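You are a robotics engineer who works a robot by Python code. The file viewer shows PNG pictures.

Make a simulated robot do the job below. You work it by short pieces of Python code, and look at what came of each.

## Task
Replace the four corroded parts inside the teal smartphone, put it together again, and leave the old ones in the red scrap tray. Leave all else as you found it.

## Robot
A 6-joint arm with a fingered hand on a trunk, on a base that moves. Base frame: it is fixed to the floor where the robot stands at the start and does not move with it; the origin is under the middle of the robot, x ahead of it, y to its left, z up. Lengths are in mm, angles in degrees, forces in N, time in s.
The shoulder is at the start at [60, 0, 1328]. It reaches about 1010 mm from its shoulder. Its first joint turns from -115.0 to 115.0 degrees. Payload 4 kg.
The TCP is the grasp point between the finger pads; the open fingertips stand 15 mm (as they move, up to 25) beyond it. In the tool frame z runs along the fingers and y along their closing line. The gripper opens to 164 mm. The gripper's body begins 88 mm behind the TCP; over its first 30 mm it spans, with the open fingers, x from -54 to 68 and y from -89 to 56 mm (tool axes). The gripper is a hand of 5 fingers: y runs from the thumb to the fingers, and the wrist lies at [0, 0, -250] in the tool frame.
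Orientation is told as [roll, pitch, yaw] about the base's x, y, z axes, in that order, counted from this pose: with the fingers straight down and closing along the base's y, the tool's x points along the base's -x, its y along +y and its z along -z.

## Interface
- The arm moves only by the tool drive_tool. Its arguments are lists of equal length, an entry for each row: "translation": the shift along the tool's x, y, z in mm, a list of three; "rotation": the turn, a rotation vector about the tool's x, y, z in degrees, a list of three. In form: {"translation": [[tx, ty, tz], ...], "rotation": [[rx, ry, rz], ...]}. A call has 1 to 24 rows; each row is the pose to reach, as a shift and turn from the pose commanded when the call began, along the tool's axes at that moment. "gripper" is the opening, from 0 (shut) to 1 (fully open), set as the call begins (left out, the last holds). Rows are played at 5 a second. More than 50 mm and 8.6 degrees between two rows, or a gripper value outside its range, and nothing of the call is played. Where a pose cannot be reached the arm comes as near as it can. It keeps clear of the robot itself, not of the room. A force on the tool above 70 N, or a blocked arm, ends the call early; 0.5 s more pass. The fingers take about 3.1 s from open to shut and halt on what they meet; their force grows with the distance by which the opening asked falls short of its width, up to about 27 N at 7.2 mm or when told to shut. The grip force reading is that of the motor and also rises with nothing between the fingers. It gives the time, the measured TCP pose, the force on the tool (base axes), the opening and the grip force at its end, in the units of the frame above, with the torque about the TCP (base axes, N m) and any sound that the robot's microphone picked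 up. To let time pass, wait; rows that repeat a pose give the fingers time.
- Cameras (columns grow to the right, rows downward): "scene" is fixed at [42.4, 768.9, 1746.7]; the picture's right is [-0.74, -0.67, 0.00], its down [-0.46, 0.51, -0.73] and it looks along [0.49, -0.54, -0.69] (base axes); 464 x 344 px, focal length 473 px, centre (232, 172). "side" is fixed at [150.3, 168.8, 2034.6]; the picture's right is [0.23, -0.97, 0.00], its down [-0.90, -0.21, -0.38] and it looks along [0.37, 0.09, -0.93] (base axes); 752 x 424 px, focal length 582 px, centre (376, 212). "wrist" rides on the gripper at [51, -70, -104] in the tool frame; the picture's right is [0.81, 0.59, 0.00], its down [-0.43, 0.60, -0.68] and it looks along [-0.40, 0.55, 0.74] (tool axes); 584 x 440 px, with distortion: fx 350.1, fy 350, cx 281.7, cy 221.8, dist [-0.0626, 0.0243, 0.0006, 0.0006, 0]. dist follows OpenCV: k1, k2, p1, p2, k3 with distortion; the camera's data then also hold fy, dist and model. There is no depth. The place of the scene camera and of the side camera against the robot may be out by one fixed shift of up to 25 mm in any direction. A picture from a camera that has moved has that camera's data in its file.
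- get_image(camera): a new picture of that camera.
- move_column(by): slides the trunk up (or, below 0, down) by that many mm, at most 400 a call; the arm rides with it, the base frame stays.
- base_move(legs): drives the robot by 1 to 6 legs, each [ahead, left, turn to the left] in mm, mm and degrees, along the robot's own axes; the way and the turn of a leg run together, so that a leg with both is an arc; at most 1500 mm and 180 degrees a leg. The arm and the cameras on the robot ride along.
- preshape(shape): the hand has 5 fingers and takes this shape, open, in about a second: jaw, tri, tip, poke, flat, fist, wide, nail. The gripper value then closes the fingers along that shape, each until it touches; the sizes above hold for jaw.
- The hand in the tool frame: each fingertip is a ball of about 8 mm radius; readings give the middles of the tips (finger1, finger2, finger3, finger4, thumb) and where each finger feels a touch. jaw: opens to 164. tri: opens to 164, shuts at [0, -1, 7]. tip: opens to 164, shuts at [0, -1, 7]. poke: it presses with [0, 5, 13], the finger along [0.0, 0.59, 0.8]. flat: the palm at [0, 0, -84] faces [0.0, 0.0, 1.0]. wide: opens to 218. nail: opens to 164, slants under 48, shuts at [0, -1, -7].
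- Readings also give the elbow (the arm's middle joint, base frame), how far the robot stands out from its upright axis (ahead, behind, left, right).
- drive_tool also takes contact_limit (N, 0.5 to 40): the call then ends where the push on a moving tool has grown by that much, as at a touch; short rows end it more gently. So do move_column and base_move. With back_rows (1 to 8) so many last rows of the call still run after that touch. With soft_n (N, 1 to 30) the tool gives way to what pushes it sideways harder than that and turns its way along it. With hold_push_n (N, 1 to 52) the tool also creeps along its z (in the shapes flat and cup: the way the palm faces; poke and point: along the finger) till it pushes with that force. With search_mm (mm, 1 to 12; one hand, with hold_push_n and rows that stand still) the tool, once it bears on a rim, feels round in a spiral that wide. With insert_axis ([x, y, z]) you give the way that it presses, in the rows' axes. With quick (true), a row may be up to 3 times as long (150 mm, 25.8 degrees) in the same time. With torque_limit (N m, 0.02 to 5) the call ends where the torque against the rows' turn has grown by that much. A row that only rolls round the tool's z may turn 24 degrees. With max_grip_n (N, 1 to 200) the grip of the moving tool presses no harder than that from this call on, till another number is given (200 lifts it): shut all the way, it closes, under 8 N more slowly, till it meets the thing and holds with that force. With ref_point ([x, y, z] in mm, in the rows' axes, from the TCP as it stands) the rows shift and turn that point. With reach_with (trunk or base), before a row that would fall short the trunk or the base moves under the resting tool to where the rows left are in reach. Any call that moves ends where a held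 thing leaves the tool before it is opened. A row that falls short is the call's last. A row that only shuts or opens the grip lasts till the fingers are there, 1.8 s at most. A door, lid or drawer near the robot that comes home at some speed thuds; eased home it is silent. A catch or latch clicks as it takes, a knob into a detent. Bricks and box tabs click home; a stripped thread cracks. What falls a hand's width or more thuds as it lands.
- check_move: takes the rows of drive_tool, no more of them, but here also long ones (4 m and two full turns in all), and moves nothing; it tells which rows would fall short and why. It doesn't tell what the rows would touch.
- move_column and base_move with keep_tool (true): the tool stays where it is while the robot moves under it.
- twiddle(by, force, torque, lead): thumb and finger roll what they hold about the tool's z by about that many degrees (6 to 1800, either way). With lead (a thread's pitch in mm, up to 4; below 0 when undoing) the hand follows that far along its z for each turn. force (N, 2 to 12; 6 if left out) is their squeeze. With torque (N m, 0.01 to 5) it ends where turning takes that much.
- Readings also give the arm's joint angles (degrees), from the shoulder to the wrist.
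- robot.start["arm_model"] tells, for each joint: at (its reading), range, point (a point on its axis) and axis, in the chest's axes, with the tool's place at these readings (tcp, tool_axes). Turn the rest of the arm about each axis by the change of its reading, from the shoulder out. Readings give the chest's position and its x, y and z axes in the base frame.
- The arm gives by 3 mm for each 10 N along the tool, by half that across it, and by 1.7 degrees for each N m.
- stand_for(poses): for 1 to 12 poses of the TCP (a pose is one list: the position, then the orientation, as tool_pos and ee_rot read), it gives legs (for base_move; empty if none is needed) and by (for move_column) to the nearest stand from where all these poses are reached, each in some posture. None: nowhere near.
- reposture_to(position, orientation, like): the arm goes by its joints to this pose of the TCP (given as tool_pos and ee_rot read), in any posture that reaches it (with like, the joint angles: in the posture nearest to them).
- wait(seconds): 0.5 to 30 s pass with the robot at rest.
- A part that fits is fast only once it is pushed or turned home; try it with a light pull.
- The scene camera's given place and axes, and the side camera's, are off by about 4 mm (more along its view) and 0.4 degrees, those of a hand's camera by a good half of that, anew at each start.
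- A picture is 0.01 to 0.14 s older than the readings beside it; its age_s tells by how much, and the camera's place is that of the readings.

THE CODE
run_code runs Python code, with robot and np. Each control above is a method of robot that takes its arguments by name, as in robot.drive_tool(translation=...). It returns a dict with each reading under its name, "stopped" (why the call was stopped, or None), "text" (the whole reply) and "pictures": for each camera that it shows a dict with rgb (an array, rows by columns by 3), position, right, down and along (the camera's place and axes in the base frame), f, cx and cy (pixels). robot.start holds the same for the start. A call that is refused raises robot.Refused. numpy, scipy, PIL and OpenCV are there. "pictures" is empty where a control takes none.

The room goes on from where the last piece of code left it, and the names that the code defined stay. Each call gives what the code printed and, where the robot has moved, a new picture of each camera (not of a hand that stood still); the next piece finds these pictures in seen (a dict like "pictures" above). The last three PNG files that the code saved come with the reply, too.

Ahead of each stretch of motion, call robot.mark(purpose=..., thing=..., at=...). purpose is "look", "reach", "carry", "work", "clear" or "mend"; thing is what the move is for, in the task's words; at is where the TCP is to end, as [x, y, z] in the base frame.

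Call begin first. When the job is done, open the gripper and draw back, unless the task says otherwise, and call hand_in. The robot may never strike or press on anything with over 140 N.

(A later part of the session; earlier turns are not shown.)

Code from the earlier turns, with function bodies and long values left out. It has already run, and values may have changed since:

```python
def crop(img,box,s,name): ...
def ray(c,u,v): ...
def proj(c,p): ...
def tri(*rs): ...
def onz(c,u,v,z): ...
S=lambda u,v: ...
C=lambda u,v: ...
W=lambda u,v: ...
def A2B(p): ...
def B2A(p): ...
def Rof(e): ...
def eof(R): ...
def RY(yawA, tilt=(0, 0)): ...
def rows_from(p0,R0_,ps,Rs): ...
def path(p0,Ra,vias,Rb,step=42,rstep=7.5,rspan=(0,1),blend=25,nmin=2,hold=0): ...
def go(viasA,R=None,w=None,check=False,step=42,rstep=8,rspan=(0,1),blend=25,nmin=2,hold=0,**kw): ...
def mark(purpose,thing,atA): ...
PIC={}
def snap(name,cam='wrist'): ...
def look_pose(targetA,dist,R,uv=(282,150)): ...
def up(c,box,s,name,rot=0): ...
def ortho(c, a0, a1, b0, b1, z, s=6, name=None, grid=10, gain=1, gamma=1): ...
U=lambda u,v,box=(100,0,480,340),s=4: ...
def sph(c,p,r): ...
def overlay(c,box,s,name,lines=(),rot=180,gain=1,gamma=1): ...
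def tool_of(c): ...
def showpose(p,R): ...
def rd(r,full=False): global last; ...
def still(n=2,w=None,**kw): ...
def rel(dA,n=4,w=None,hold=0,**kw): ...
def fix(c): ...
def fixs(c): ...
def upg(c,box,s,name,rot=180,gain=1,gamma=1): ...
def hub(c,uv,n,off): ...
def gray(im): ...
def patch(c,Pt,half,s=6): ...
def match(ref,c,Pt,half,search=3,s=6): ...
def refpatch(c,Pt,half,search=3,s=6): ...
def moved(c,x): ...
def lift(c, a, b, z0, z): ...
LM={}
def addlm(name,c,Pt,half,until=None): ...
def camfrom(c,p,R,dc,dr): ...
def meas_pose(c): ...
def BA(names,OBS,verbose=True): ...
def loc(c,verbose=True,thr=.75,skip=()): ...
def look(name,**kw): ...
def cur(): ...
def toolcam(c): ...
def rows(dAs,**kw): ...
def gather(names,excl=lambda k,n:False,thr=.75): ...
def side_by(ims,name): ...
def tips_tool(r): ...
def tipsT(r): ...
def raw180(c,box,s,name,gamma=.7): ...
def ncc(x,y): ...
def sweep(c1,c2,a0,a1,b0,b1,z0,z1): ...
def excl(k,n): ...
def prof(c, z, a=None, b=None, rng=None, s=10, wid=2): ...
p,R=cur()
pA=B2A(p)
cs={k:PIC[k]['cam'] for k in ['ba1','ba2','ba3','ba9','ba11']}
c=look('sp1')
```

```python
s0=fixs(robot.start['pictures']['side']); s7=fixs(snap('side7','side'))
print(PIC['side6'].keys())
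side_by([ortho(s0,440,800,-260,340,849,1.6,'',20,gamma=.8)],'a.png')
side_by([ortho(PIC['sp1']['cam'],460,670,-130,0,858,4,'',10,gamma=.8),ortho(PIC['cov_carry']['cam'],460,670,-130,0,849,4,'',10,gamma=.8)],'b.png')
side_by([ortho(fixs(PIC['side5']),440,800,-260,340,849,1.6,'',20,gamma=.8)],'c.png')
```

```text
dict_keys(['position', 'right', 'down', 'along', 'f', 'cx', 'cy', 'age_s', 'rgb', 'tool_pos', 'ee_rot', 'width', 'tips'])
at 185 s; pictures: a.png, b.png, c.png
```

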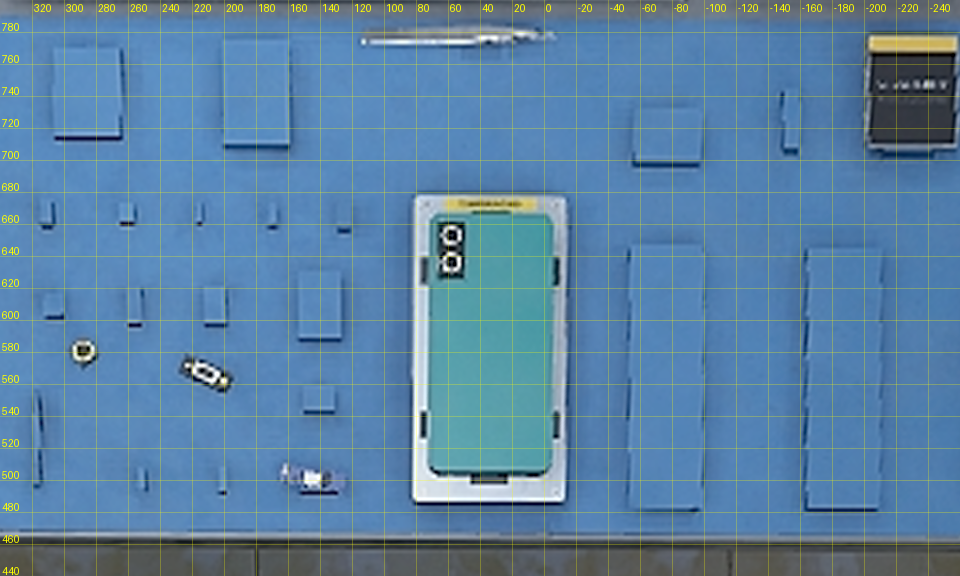

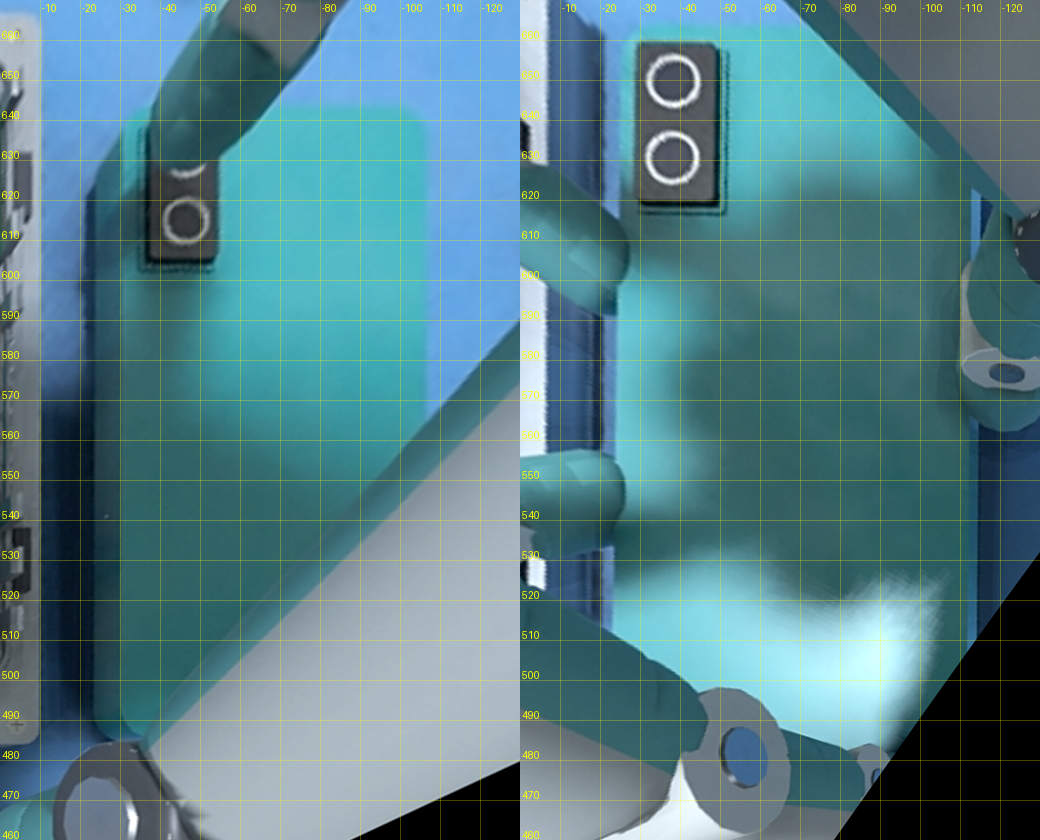

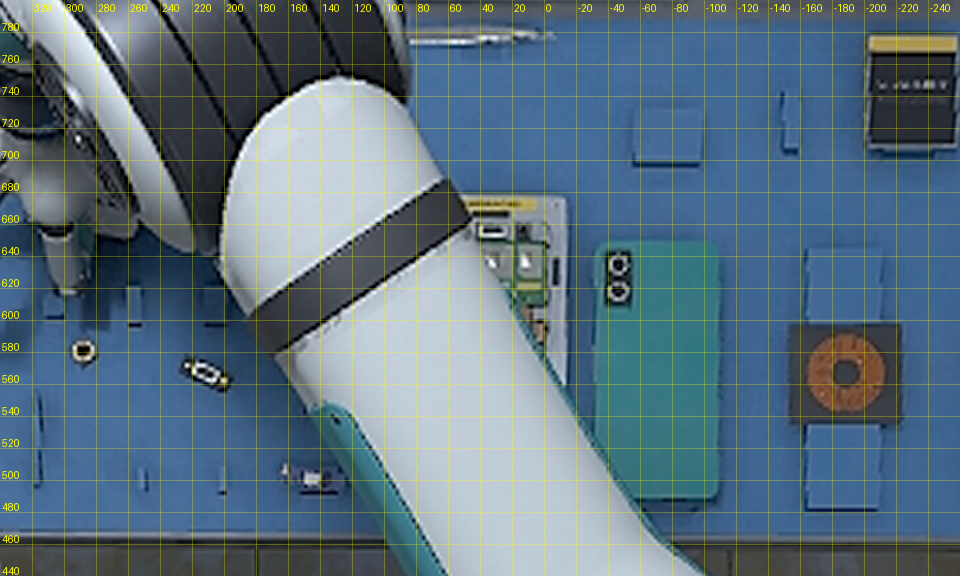

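```python
for k in ['sp1','ba2','ba9']:
    c=cs[k]
    print(k,'L',prof(c,863.15,a=523.5,rng=(36.5,43),wid=3),'R',prof(c,863.15,a=523.5,rng=(4,10),wid=3))
    print(k,'N',prof(c,863.15,b=23,rng=(515,520),wid=8),'F',prof(c,863.15,b=23,rng=(527,533),wid=8))
side_by([ortho(cs[k],512,535,2,45,863.15,14,'',5,gamma=.65) for k in ['sp1','ba9']],'a.png')
```

```text
sp1 L [(41.45, 245), (38.85, -154)] R [(7.25, 44), (4.75, -15)]
sp1 N [(517.45, 118)] F [(530.35, 60), (529.35, -122)]
ba2 L [(42.85, 18), (42.65, 18), (41.65, 25), (39.95, 24), (38.65, 58)] R [(7.05, 157), (5.05, -81)]
ba2 N [(517.55, -209), (517.05, 258), (516.25, -570), (515.55, 547)] F [(532.55, 136), (530.75, -47), (530.25, 53), (529.45, -169)]
ba9 L [(38.75, -27)] R [(7.15, 167), (5.35, -86)]
ba9 N [(517.35, -192), (516.85, 200), (516.05, -408), (515.45, 397)] F [(532.45, 136), (531.45, 51), (530.55, -50), (530.05, 63), (529.45, -174)]
at 185 s; pictures: a.png
```

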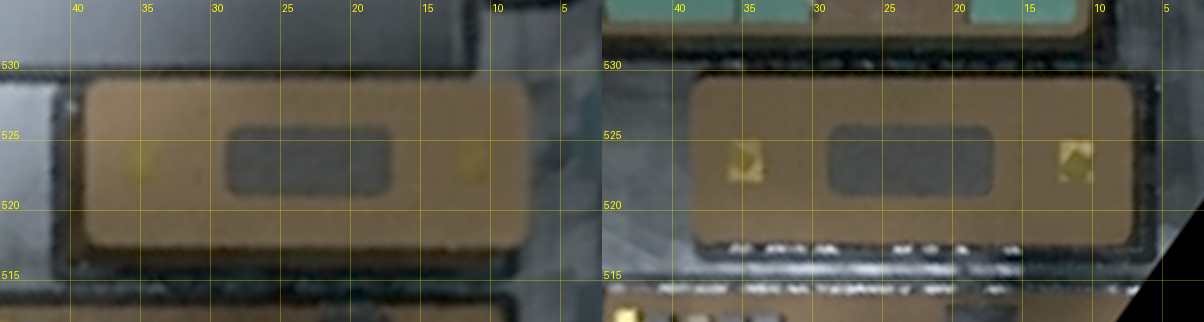

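```python
mark('reach','corroded speaker',(523.2,30.4,877.2))
rd(robot.preshape(shape='tri'))
go([(523.2,30.4,882)],RY(0,(0,-1)),w=32,rstep=7.5,max_grip_n=10)
c=look('sp2'); print(last['fingertips'])
```

```text
t 186.3 A [539.73  24.58 890.94] rot [ -0.57  -0.15 -89.92] read [539.37  24.37 890.9 ] F [-0.61  0.04 -0.5 ] M [-0.03 -0.02  0.01] w 163.3 g 0.0 []
t 190.6 A [524.68  30.7  881.02] rot [ 0.48 -0.72 -0.31] read [525.4   30.04 880.2 ] F [-0.67 -0.66 -0.6 ] M [-0.03  0.01  0.01] w 31.2 g 0.1 []
LOC A [524.71  30.73 880.96] rot [ 0.46 -0.69 -0.3 ] corr [-0.29  0.51  0.46] n 7 rms px 0.32 ['scNL', 'clampN1', 'clampN2', 's5b', 'sim', 'cam2', 'scNL9']
[[109.1, -34.2, -6.8], [14.4, 19.0, 6.4], [-14.4, 18.9, 6.9], [-113.4, -37.2, -10.9], [0.3, -24.0, 7.6]]
at 191 s; pictures: scene, wrist, side
```

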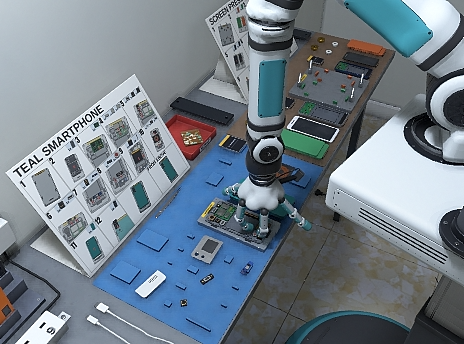

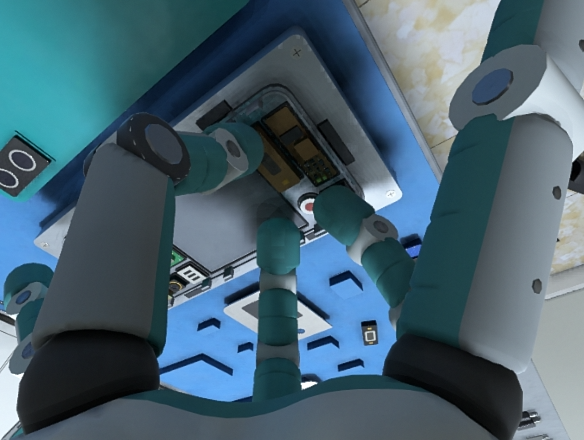

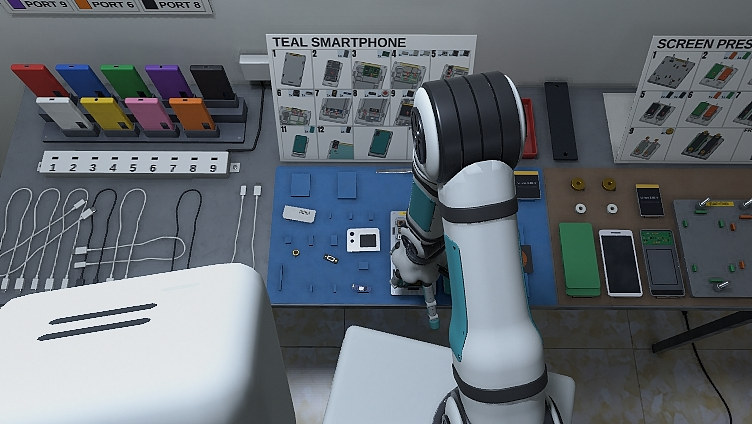

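```python
go([(523.2,30.2,877.2)],RY(0,(0,-1)),step=1.5,nmin=3,contact_limit=2)
c=look('sp3'); print(last['fingertips'])
```

```text
t 191.6 A [523.45  30.25 877.38] rot [ 0.39 -0.33 -0.3 ] read [524.01  30.67 877.2 ] F [-0.12  1.67 -0.2 ] M [ 0.01 -0.01  0.01] w 31.2 g 0.1 []
LOC A [523.45  30.25 877.38] rot [ 0.39 -0.33 -0.3 ] corr [ 0.44 -0.94  0.24] n 5 rms px 0.26 ['scNL', 'clampN1', 'clampN2', 'sim', 'scNL9']
[[109.1, -34.2, -6.8], [14.4, 19.0, 6.4], [-14.4, 18.9, 6.9], [-113.4, -37.2, -10.9], [0.3, -24.0, 7.6]]
at 192 s; pictures: scene, wrist, side
```

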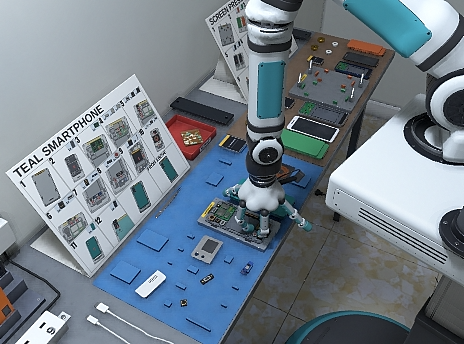

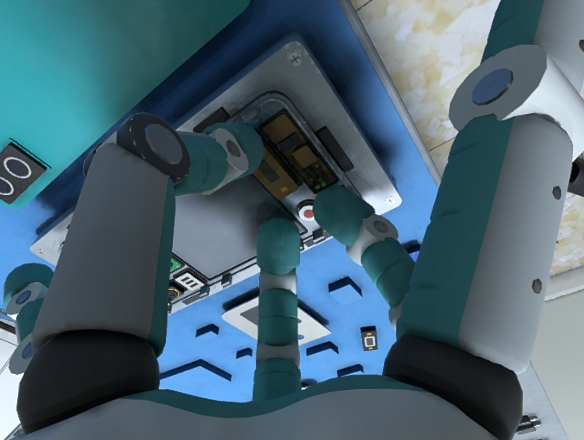

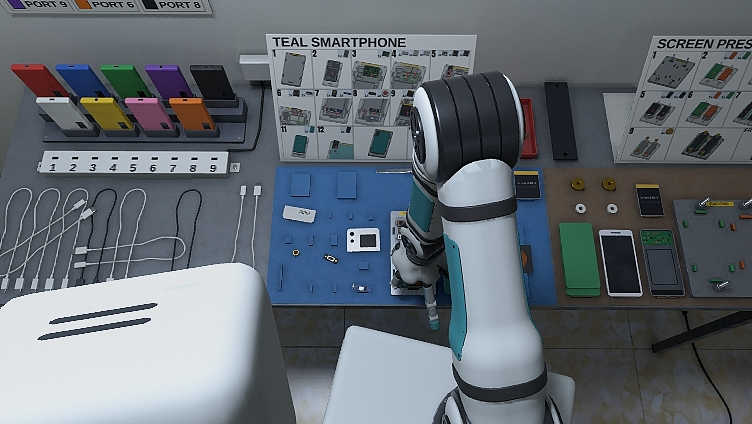

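```python
rd(robot.drive_tool(translation=[[0,0,.3]]*9,rotation=[[.5,-.5,0]]*9,gripper=0,max_grip_n=1))
print(last['fingertips']); c=look('sp4')
```

```text
t 193.9 A [523.67  31.25 879.59] rot [ 0.68 -0.93 -0.22] read [523.86  31.33 879.  ] F [ 0.86  4.93 10.  ] M [ 0.11 -0.07  0.01] w 11.5 g 1.0 ['mean force: [0.26, 1.73, 5.3]', 'touch: [-, -, [-4.6, 4.7, 15.3], -, -]']
[[109.1, -34.2, -6.8], [7.1, 6.8, 7.9], [-5.0, 4.2, 9.5], [-112.3, -36.1, -9.1], [0.5, -20.5, 5.5]]
LOC A [523.66  31.21 879.61] rot [ 0.68 -0.94 -0.22] corr [-0.26 -0.1  -0.2 ] n 5 rms px 0.37 ['scNL', 'clampN1', 'clampN2', 'sim', 'scNL9']
at 196 s; pictures: scene, wrist, side
```

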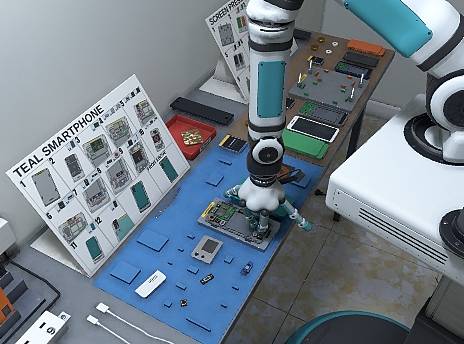

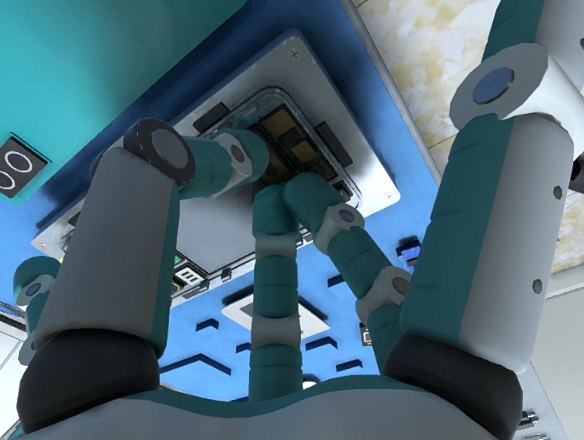

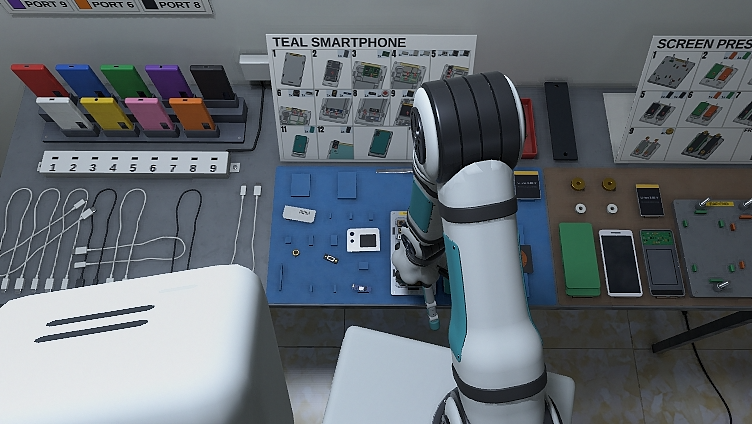

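```python
mark('mend','corroded speaker',(523.2,26.7,877.3))
rows([(0,0,1),(0,-1,1.2),(0,-2.5,1.2),(0,-3.7,1.0),(0,-3.7,.4)],w=26)
c=look('sp5'); print(last['fingertips'])
```

```text
t 199.9 A [523.58  26.49 877.66] rot [ 0.28 -0.46 -0.17] read [522.71  26.46 879.  ] F [ 0.18  0.78 -0.5 ] M [0.01 0.01 0.02] w 27.0 g 0.0 []
LOC A [523.55  26.5  877.67] rot [ 0.28 -0.45 -0.18] corr [ 0.47  0.19 -0.95] n 7 rms px 0.47 ['scNL', 'clampN1', 'clampN2', 'sim', 'cam2', 'scNL9', 'scFR9']
[[110.1, -36.5, -8.3], [11.8, 17.1, 7.6], [-12.3, 17.2, 5.9], [-112.1, -36.9, -11.8], [-0.8, -20.8, 6.2]]
at 200 s; pictures: scene, wrist, side
```

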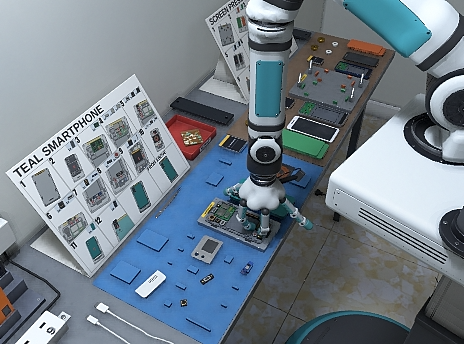

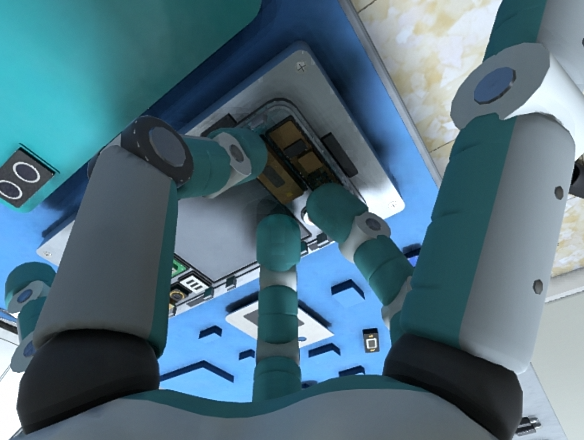

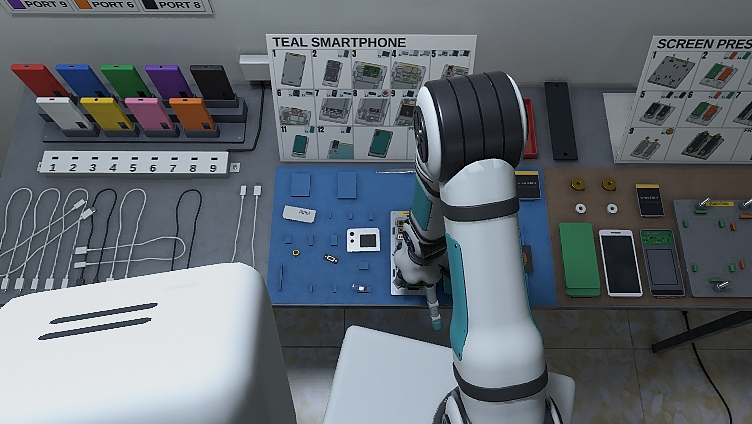

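```python
csp=PIC['sp1']['cam']
side_by([ortho(csp,480,545,-15,85,855.1,7,'',5,gamma=.65),ortho(PIC['sp5']['cam'],480,545,-15,85,855.1,7,'',5,gamma=.5)],'a.png')
side_by([ortho(csp,499,535,2,52,862.4,14,'',5,gamma=.65),ortho(PIC['sp5']['cam'],499,535,2,52,862.4,14,'',5,gamma=.45)],'b.png')
c=PIC['sp5']
for n,uv in c['ob']: print(n,(proj(c['cam'],A2B(LM[n]['P']))[0]-uv).round(2))
```

```text
scNL [-0.09 -0.09]
clampN1 [-0.15  0.14]
clampN2 [ 0.78 -0.15]
sim [-0.19 -0.11]
cam2 [-0.29 -0.  ]
scNL9 [-0.06 -0.06]
scFR9 [1.1  1.01]
at 200 s; pictures: a.png, b.png
```

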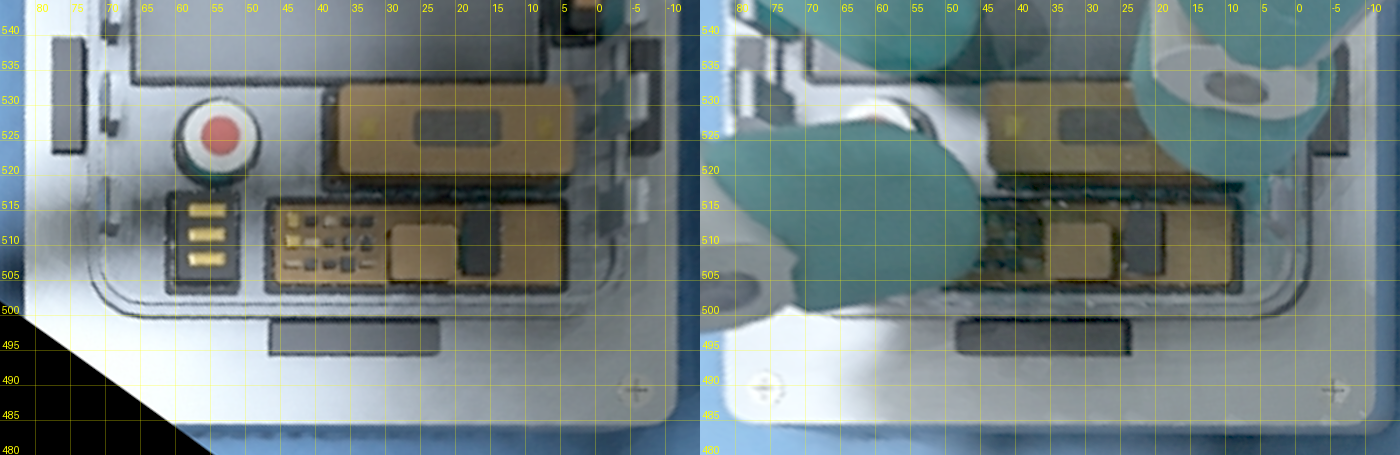

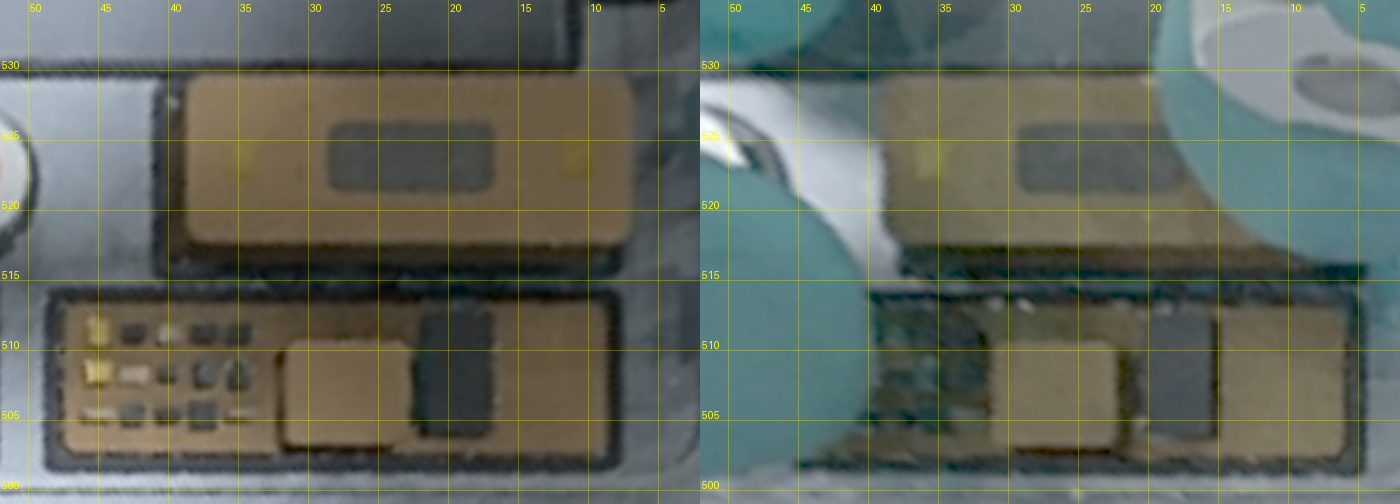

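```python
addlm('scNR',csp,(489.3,-5.4,855.1),5.5)
for n in ['scFR9','clampN2']: LM.pop(n,None)
addlm('port',csp,(506.8,27.0,862.4),5)
c=loc(PIC['sp5'])
rel((-0.15,0,-0.35),n=1)
c=look('sp6')
```

```text
LOC A [523.53  26.22 877.94] rot [ 0.27 -0.41 -0.17] corr [ 0.45 -0.09 -0.68] n 7 rms px 0.33 ['scNL', 'clampN1', 'sim', 'cam2', 'scNL9', 'scNR', 'port']
t 200.2 A [523.57  26.66 877.99] rot [ 0.19 -0.37 -0.21] read [522.75  26.66 879.1 ] F [ 0.07 -0.12 -0.3 ] M [-0.04  0.01 -0.02] w 27.0 g 0.1 []
LOC A [523.57  26.65 878.  ] rot [ 0.19 -0.37 -0.21] corr [ 0.4   0.11 -0.78] n 6 rms px 0.21 ['scNL', 'clampN1', 'sim', 'cam2', 'scNL9', 'port']
at 200 s; pictures: scene, wrist, side
```

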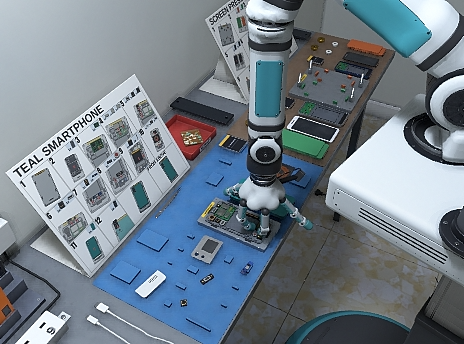

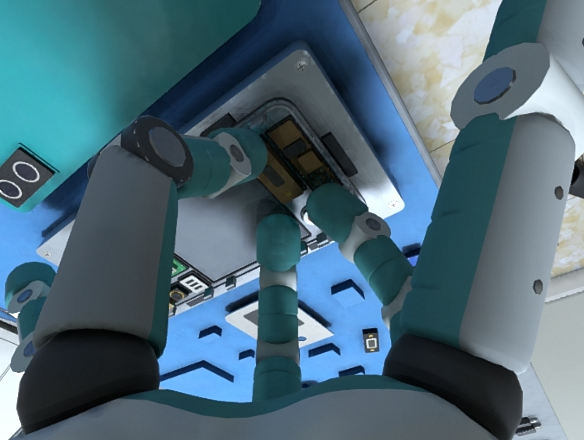

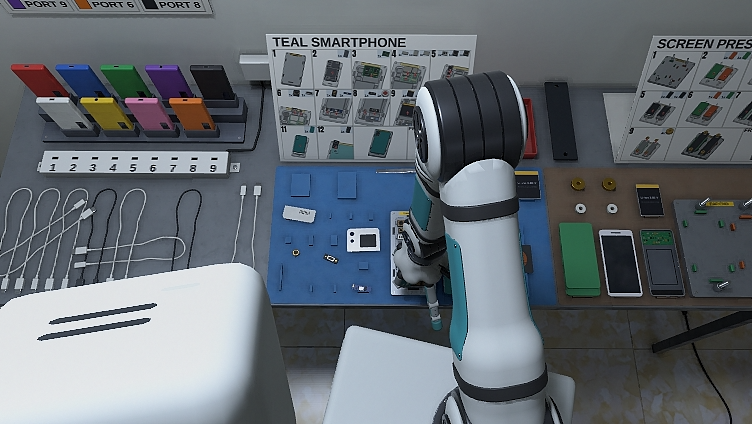

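```python
rel((0,0,-0.55),n=2)
c=look('sp7')
```

```text
t 200.7 A [523.17  26.39 877.35] rot [ 0.21 -0.33 -0.17] read [523.29  26.74 877.1 ] F [0.02 0.51 0.6 ] M [-0.02  0.01 -0.02] w 27.0 g 0.0 []
LOC A [523.18  26.39 877.35] rot [ 0.21 -0.33 -0.17] corr [-0.02 -0.05 -0.01] n 7 rms px 0.28 ['scNL', 'clampN1', 'sim', 'cam2', 'scNL9', 'scNR', 'port']
at 201 s; pictures: scene, wrist, side
```

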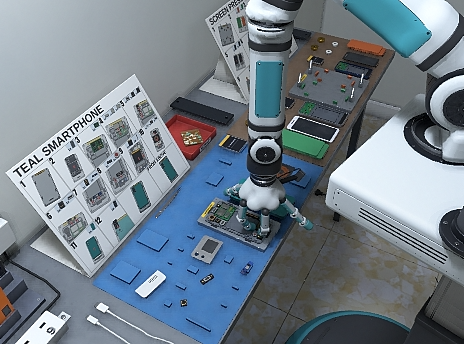

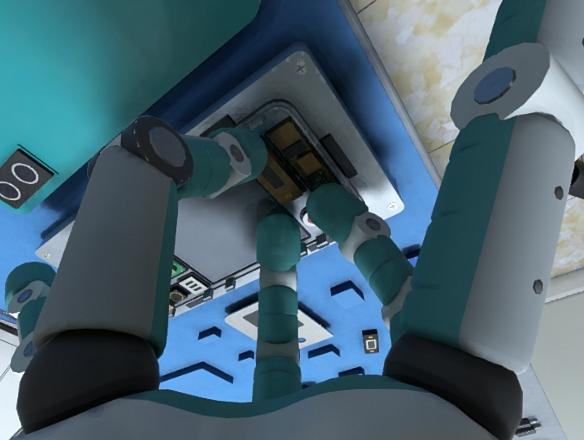

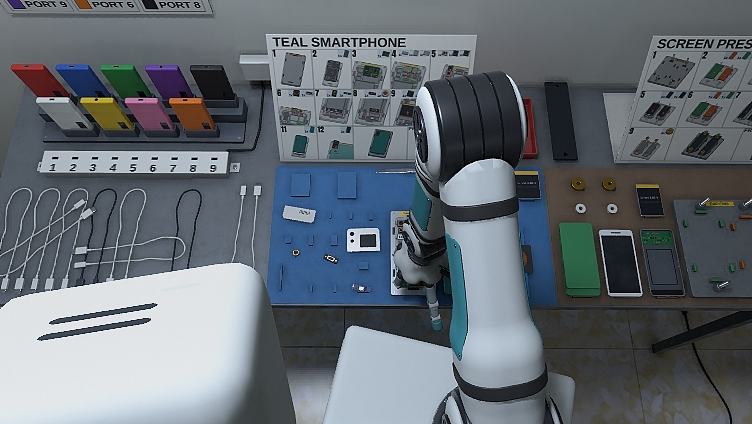

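```python
still(2,w=9,max_grip_n=1)
print(last['fingertips'])
```

```text
t 201.9 A [523.23  26.15 877.51] rot [ 0.19 -0.31 -0.19] read [523.31  26.42 877.3 ] F [-0.49 -1.63 -0.6 ] M [-0.01 -0.01 -0.02] w 18.9 g 0.9 ['mean force: [-0.34, -0.86, 0.33]', 'touch: [-, -, -, -, [0.1, -18.9, 16.4]]']
[[107.6, -34.3, -7.3], [9.3, 12.7, 5.5], [-9.6, 13.3, 5.9], [-109.3, -35.6, -9.2], [0.0, -18.2, 6.9]]
at 202 s; pictures: scene, wrist, side
```

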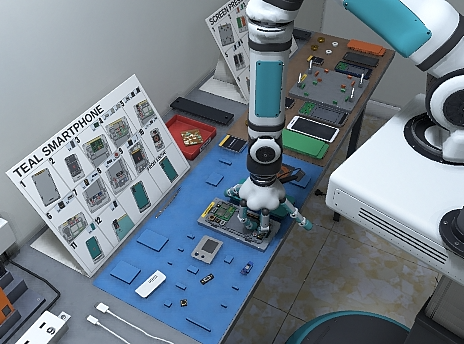

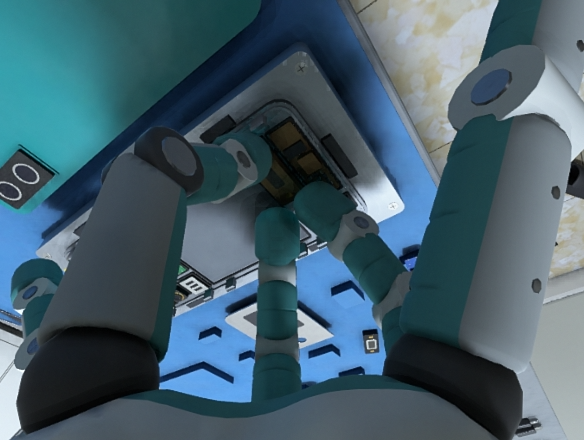

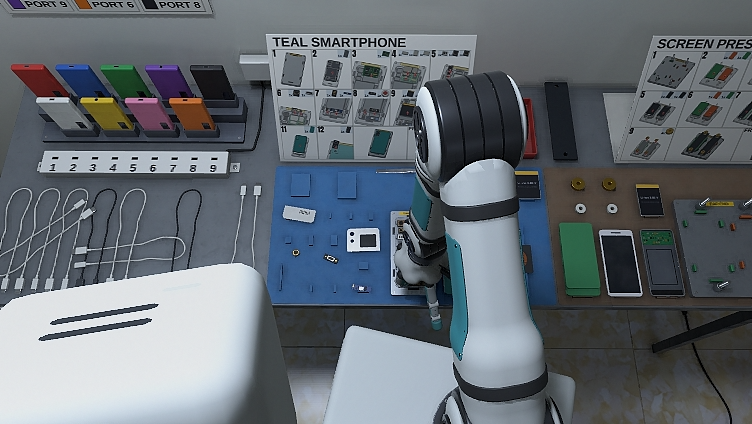

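```python
rd(robot.wait(seconds=0.5)); print(last['fingertips'])
c=look('sp8')
raw180(c,(220,150,380,310),6,'a.png',.55)
```

```text
t 202.4 A [523.23  26.16 877.51] rot [ 0.19 -0.31 -0.19] read [523.31  26.42 877.3 ] F [-0.58 -2.02  0.7 ] M [-0.03 -0.01  0.  ] w 18.9 g 1.0 ['mean force: [-0.43, -2.02, 0.43]', 'touch: [-, -, -, -, [0.3, -19.4, 15.7]]']
[[108.2, -35.2, -6.0], [9.3, 12.7, 5.5], [-9.6, 13.3, 5.9], [-110.0, -36.6, -7.3], [0.0, -18.2, 6.9]]
LOC A [523.23  26.16 877.5 ] rot [ 0.19 -0.31 -0.19] corr [-0.01 -0.03 -0.09] n 6 rms px 0.30 ['scNL', 'clampN1', 'sim', 'scNL9', 'scNR', 'port']
at 202 s; pictures: scene, wrist, side, a.png
```

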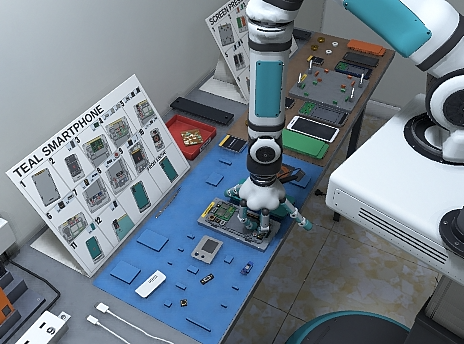

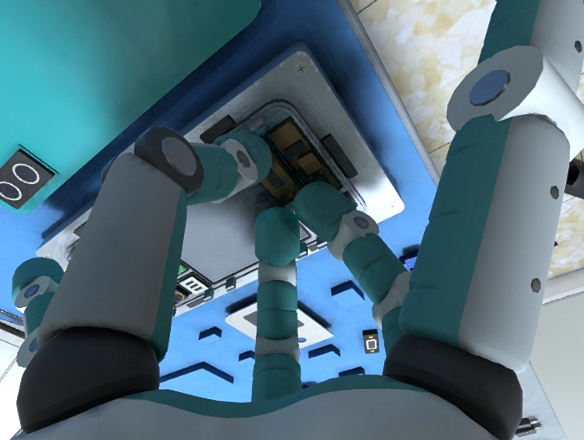

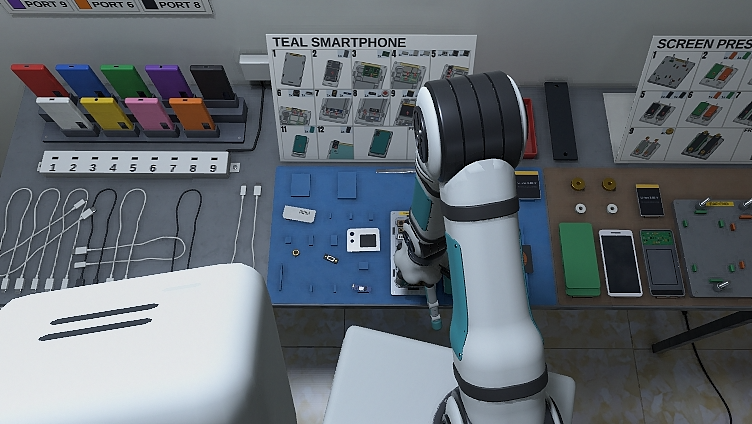

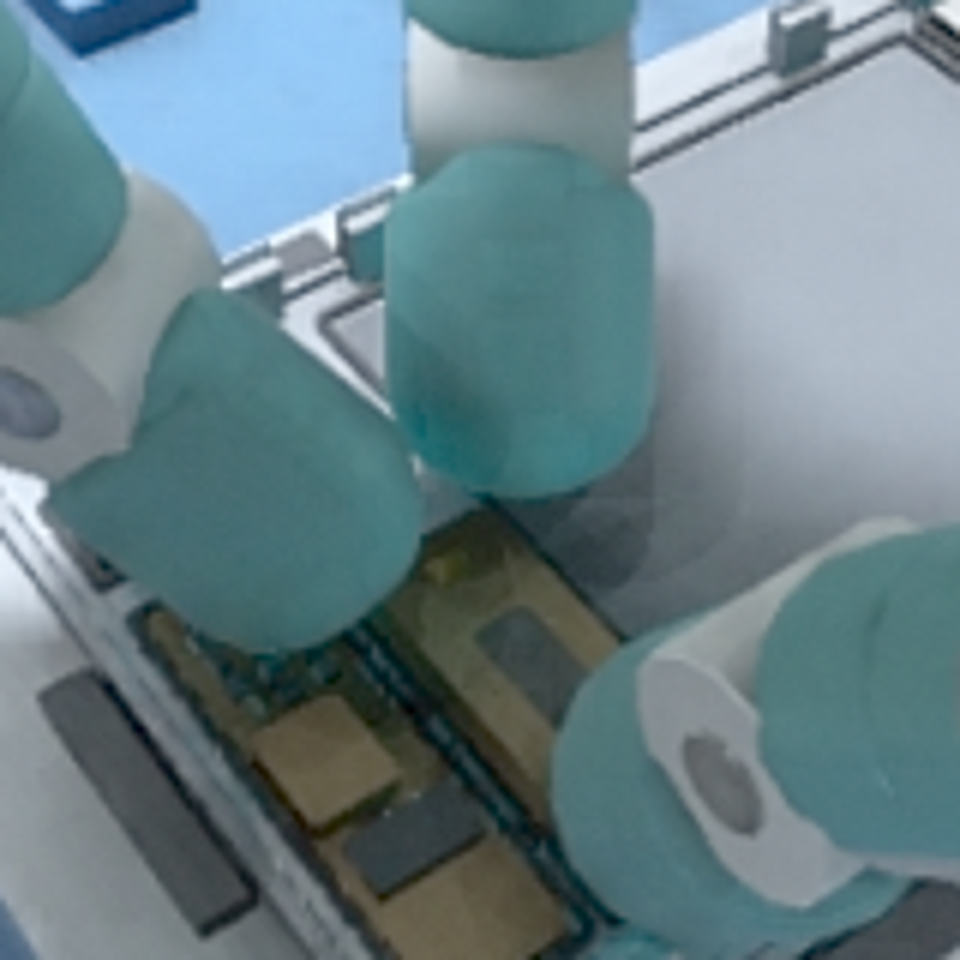

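```python
def circ(c,P,r):
    tc=toolcam(c); o=tc['position']; d=(P-o)/np.linalg.norm(P-o); e1=np.cross(d,[0,0,1]); e1/=np.linalg.norm(e1); e2=np.cross(d,e1)
    t=np.linspace(0,2*np.pi,60); return proj(tc,P+r*(np.outer(np.cos(t),e1)+np.outer(np.sin(t),e2)))
def nomtips(w,z=6.7): return [np.array([5+.29*w,6+.41*w,z]),np.array([-5-.29*w,6+.41*w,z]),np.array([0,-8-.5*w,z])]
overlay(PIC['sp7'],(200,110,380,260),6,'a.png',[circ(PIC['sp7'],P,7.6) for P in nomtips(27)],gamma=.5)
overlay(PIC['sp8'],(200,110,380,260),6,'b.png',[circ(PIC['sp8'],P,7.6) for P in nomtips(16.3)[:2]+nomtips(20.4)[2:]],gamma=.5)
```

```text
at 202 s; pictures: a.png, b.png
```

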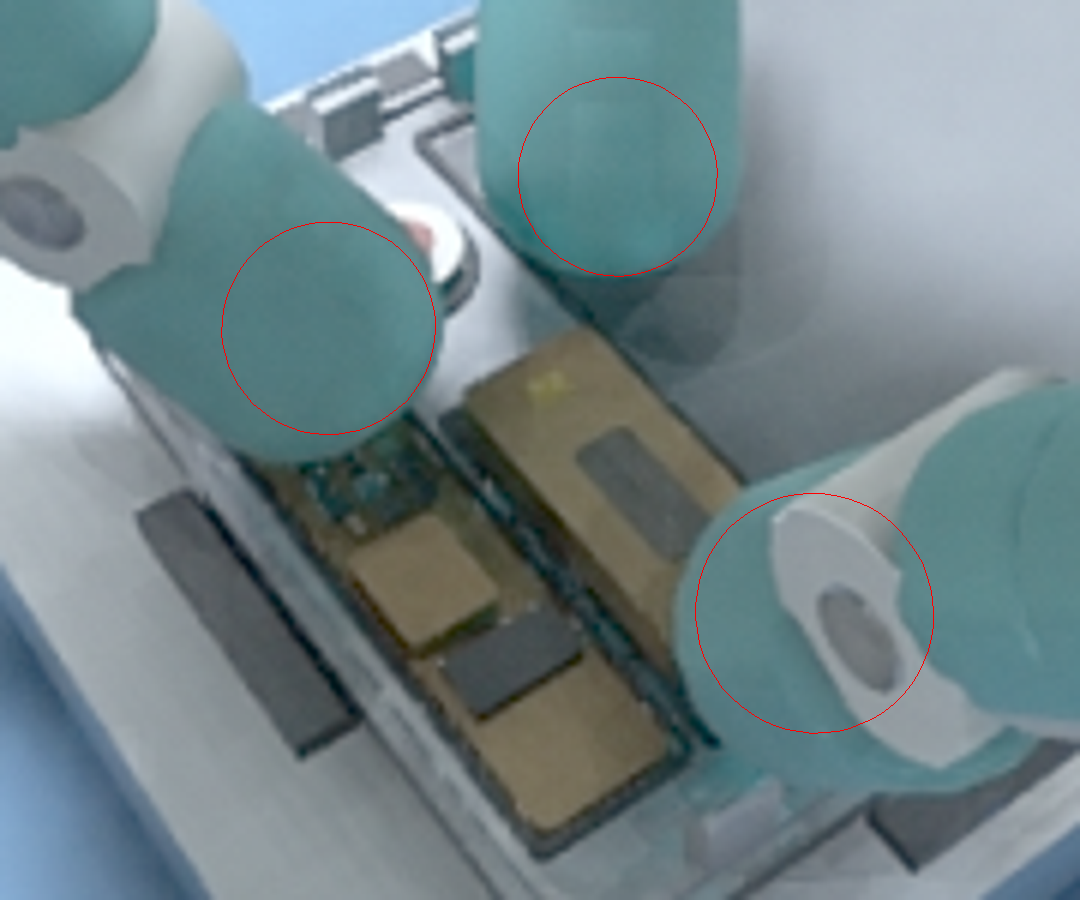

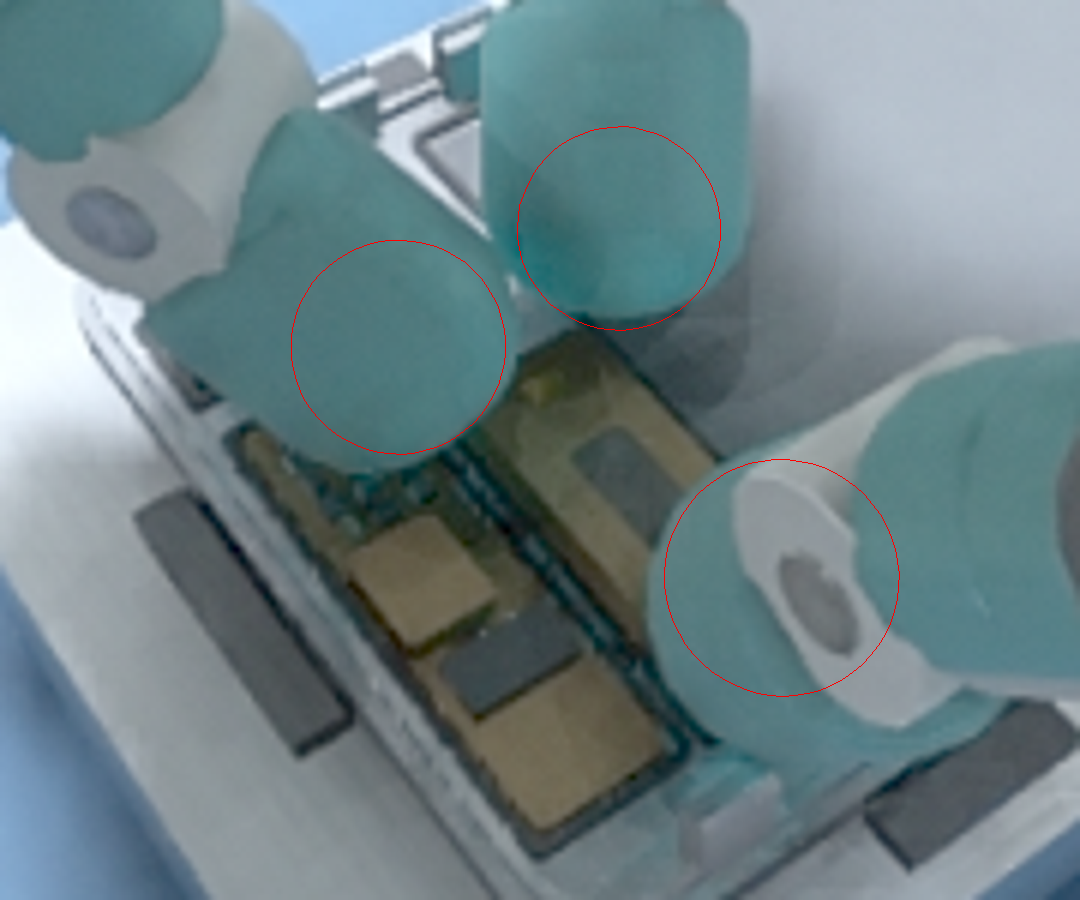

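```python
still(1,w=9,max_grip_n=3)
print(last['fingertips'])
```

```text
t 203.1 A [523.21  26.3  877.35] rot [ 0.19 -0.32 -0.22] read [523.31  26.42 877.3 ] F [-0.15 -1.51  0.4 ] M [ 0.    0.01 -0.01] w 18.0 g 3.2 ['mean force: [-0.04, -1.88, 0.43]', 'touch: [-, [5.3, 13.7, 15.3], -, -, [-0.1, -19.3, 16.0]]']
[[106.8, -34.8, -6.2], [8.5, 11.8, 6.0], [-9.7, 11.9, 5.7], [-104.4, -34.0, -4.3], [0.0, -18.2, 6.9]]
at 203 s; pictures: scene, wrist, side
```

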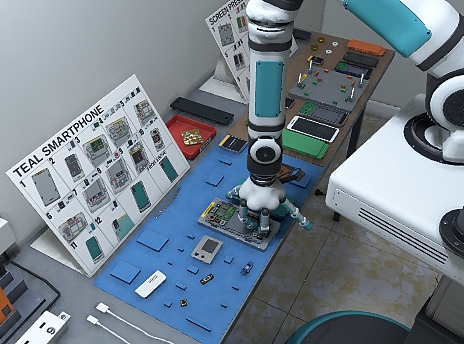

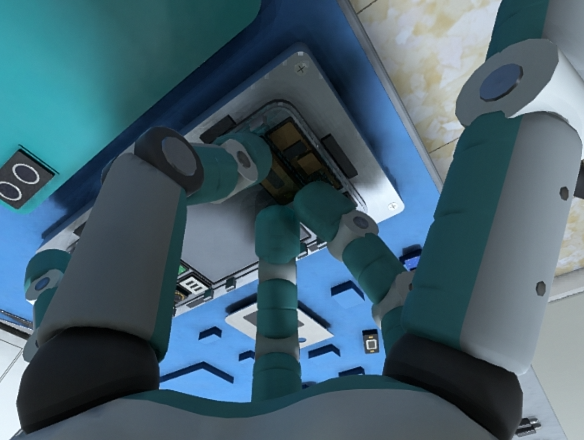

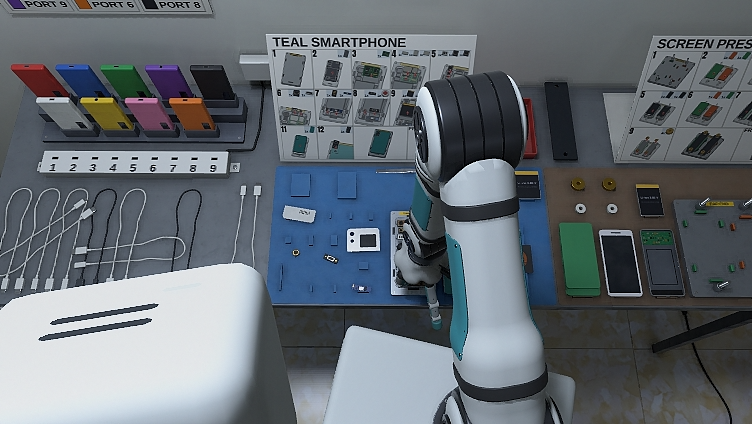

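```python
still(2,w=9,max_grip_n=7)
print(last['fingertips'])
```

```text
t 204.0 A [523.02  26.   877.31] rot [ 0.21 -0.32 -0.15] read [523.07  26.27 877.1 ] F [-0.51 -1.73  0.7 ] M [0.02 0.03 0.04] w 18.0 g 6.8 ['mean force: [0.02, -2.7, 0.35]', 'touch: [-, [5.0, 12.9, 15.5], -, -, [-0.8, -19.5, 14.8]]']
[[96.1, -30.4, 1.3], [8.6, 12.2, 5.7], [-6.1, 8.2, 3.9], [-92.1, -29.9, 4.2], [0.0, -18.2, 6.9]]
at 204 s; pictures: scene, wrist, side
```

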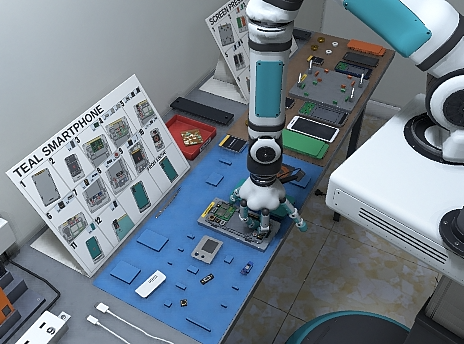

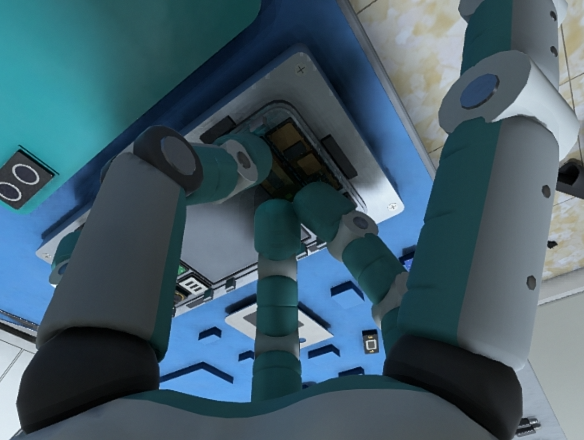

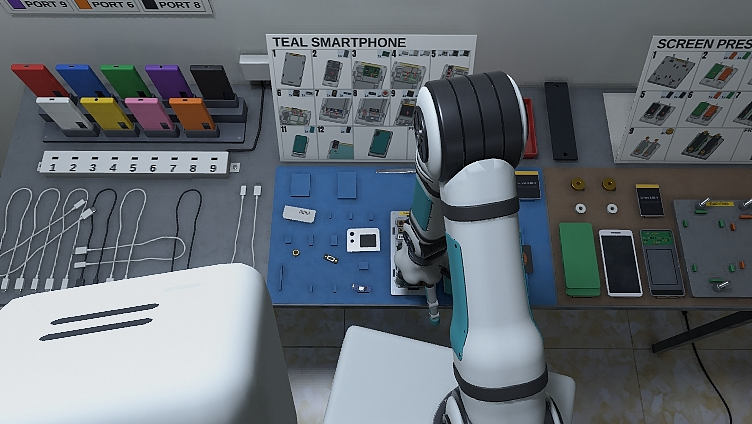

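```python
def trim(dA,rotA=(0,0,0),fr=(0.5,1),lift_=None,**kw):
    p,R=cur(); T=[];Q=[]
    for i,f in enumerate(fr):
        d=np.array(dA,float)*f
        if lift_ is not None: d=d+[0,0,lift_[i]]
        T.append((R.T@A2B(d)).tolist()); Q.append((R.T@A2B(np.array(rotA,float)*f)).tolist())
    if 'w' in kw: kw['gripper']=float(np.clip(kw.pop('w')/164,0,1))
    return rd(robot.drive_tool(translation=T,rotation=Q,**kw))
mark('mend','corroded speaker',(523.1,28.3,877))
trim((0,1.9,-.3),(-.8,-.8,0),fr=(0,0,.3,.7,1,1),lift_=(.3,1,1,1,.5,0),w=29)
c=look('sp9'); print(last['fingertips'])
```

```text
t 205.7 A [523.73  28.19 877.47] rot [ 0.15 -0.72 -0.26] read [522.75  28.4  877.  ] F [-0.08  0.53  0.8 ] M [-0.04  0.02 -0.01] w 29.7 g 0.0 []
LOC A [523.73  28.19 877.47] rot [ 0.15 -0.72 -0.26] corr [ 1.03 -0.08  0.45] n 7 rms px 0.30 ['scNL', 'clampN1', 'sim', 'cam2', 'scNL9', 'scNR', 'port']
[[112.7, -36.9, -10.8], [12.4, 17.4, 6.0], [-12.8, 18.2, 7.7], [-112.6, -36.6, -11.2], [0.1, -22.8, 5.6]]
at 206 s; pictures: scene, wrist, side
```

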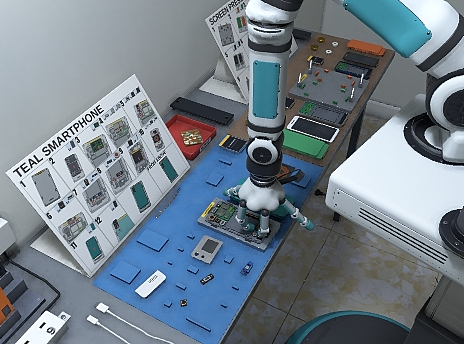

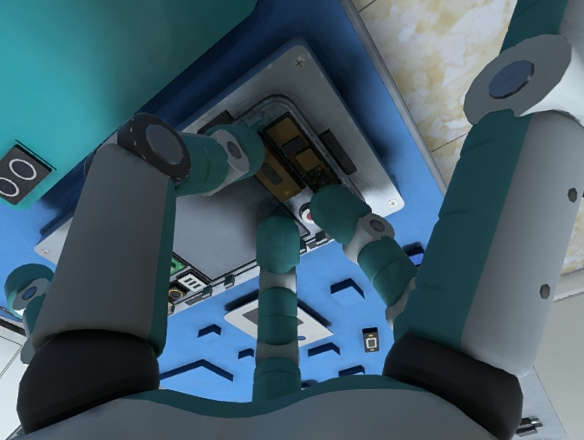

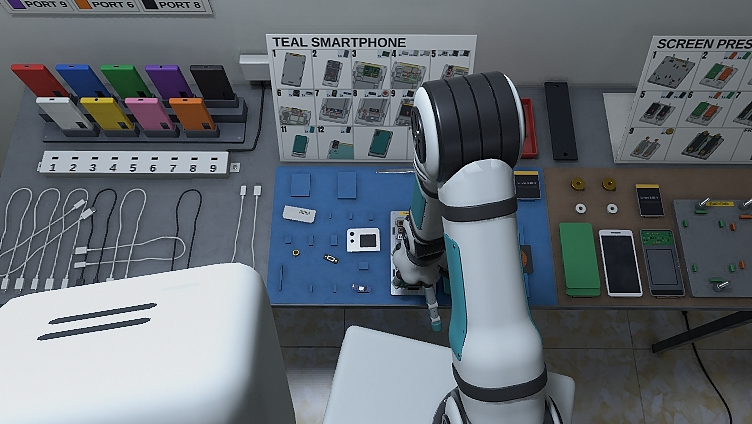

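```python
rel((-.45,0,-0.5),n=2)
c=look('sp10'); print(last['text'].split('joint angles')[1][:50])
```

```text
t 206.6 A [522.95  28.07 876.73] rot [ 0.14 -0.66 -0.29] read [523.15  27.49 876.1 ] F [-0.49  0.53  1.8 ] M [-0.05 -0.03 -0.04] w 29.8 g 0.1 ['touch: [-, -, -, -, [-0.8, -27.3, 12.7]]']
LOC A [522.96  28.08 876.72] rot [ 0.14 -0.66 -0.29] corr [ 0.55 -0.32  0.17] n 6 rms px 0.30 ['scNL', 'clampN1', 'sim', 'cam2', 'scNL9', 'port']
: [-24.0, 48.5, 0.0, 132.0, -4.0, -1.3, -75.0]
elb
at 207 s; pictures: scene, wrist, side
```

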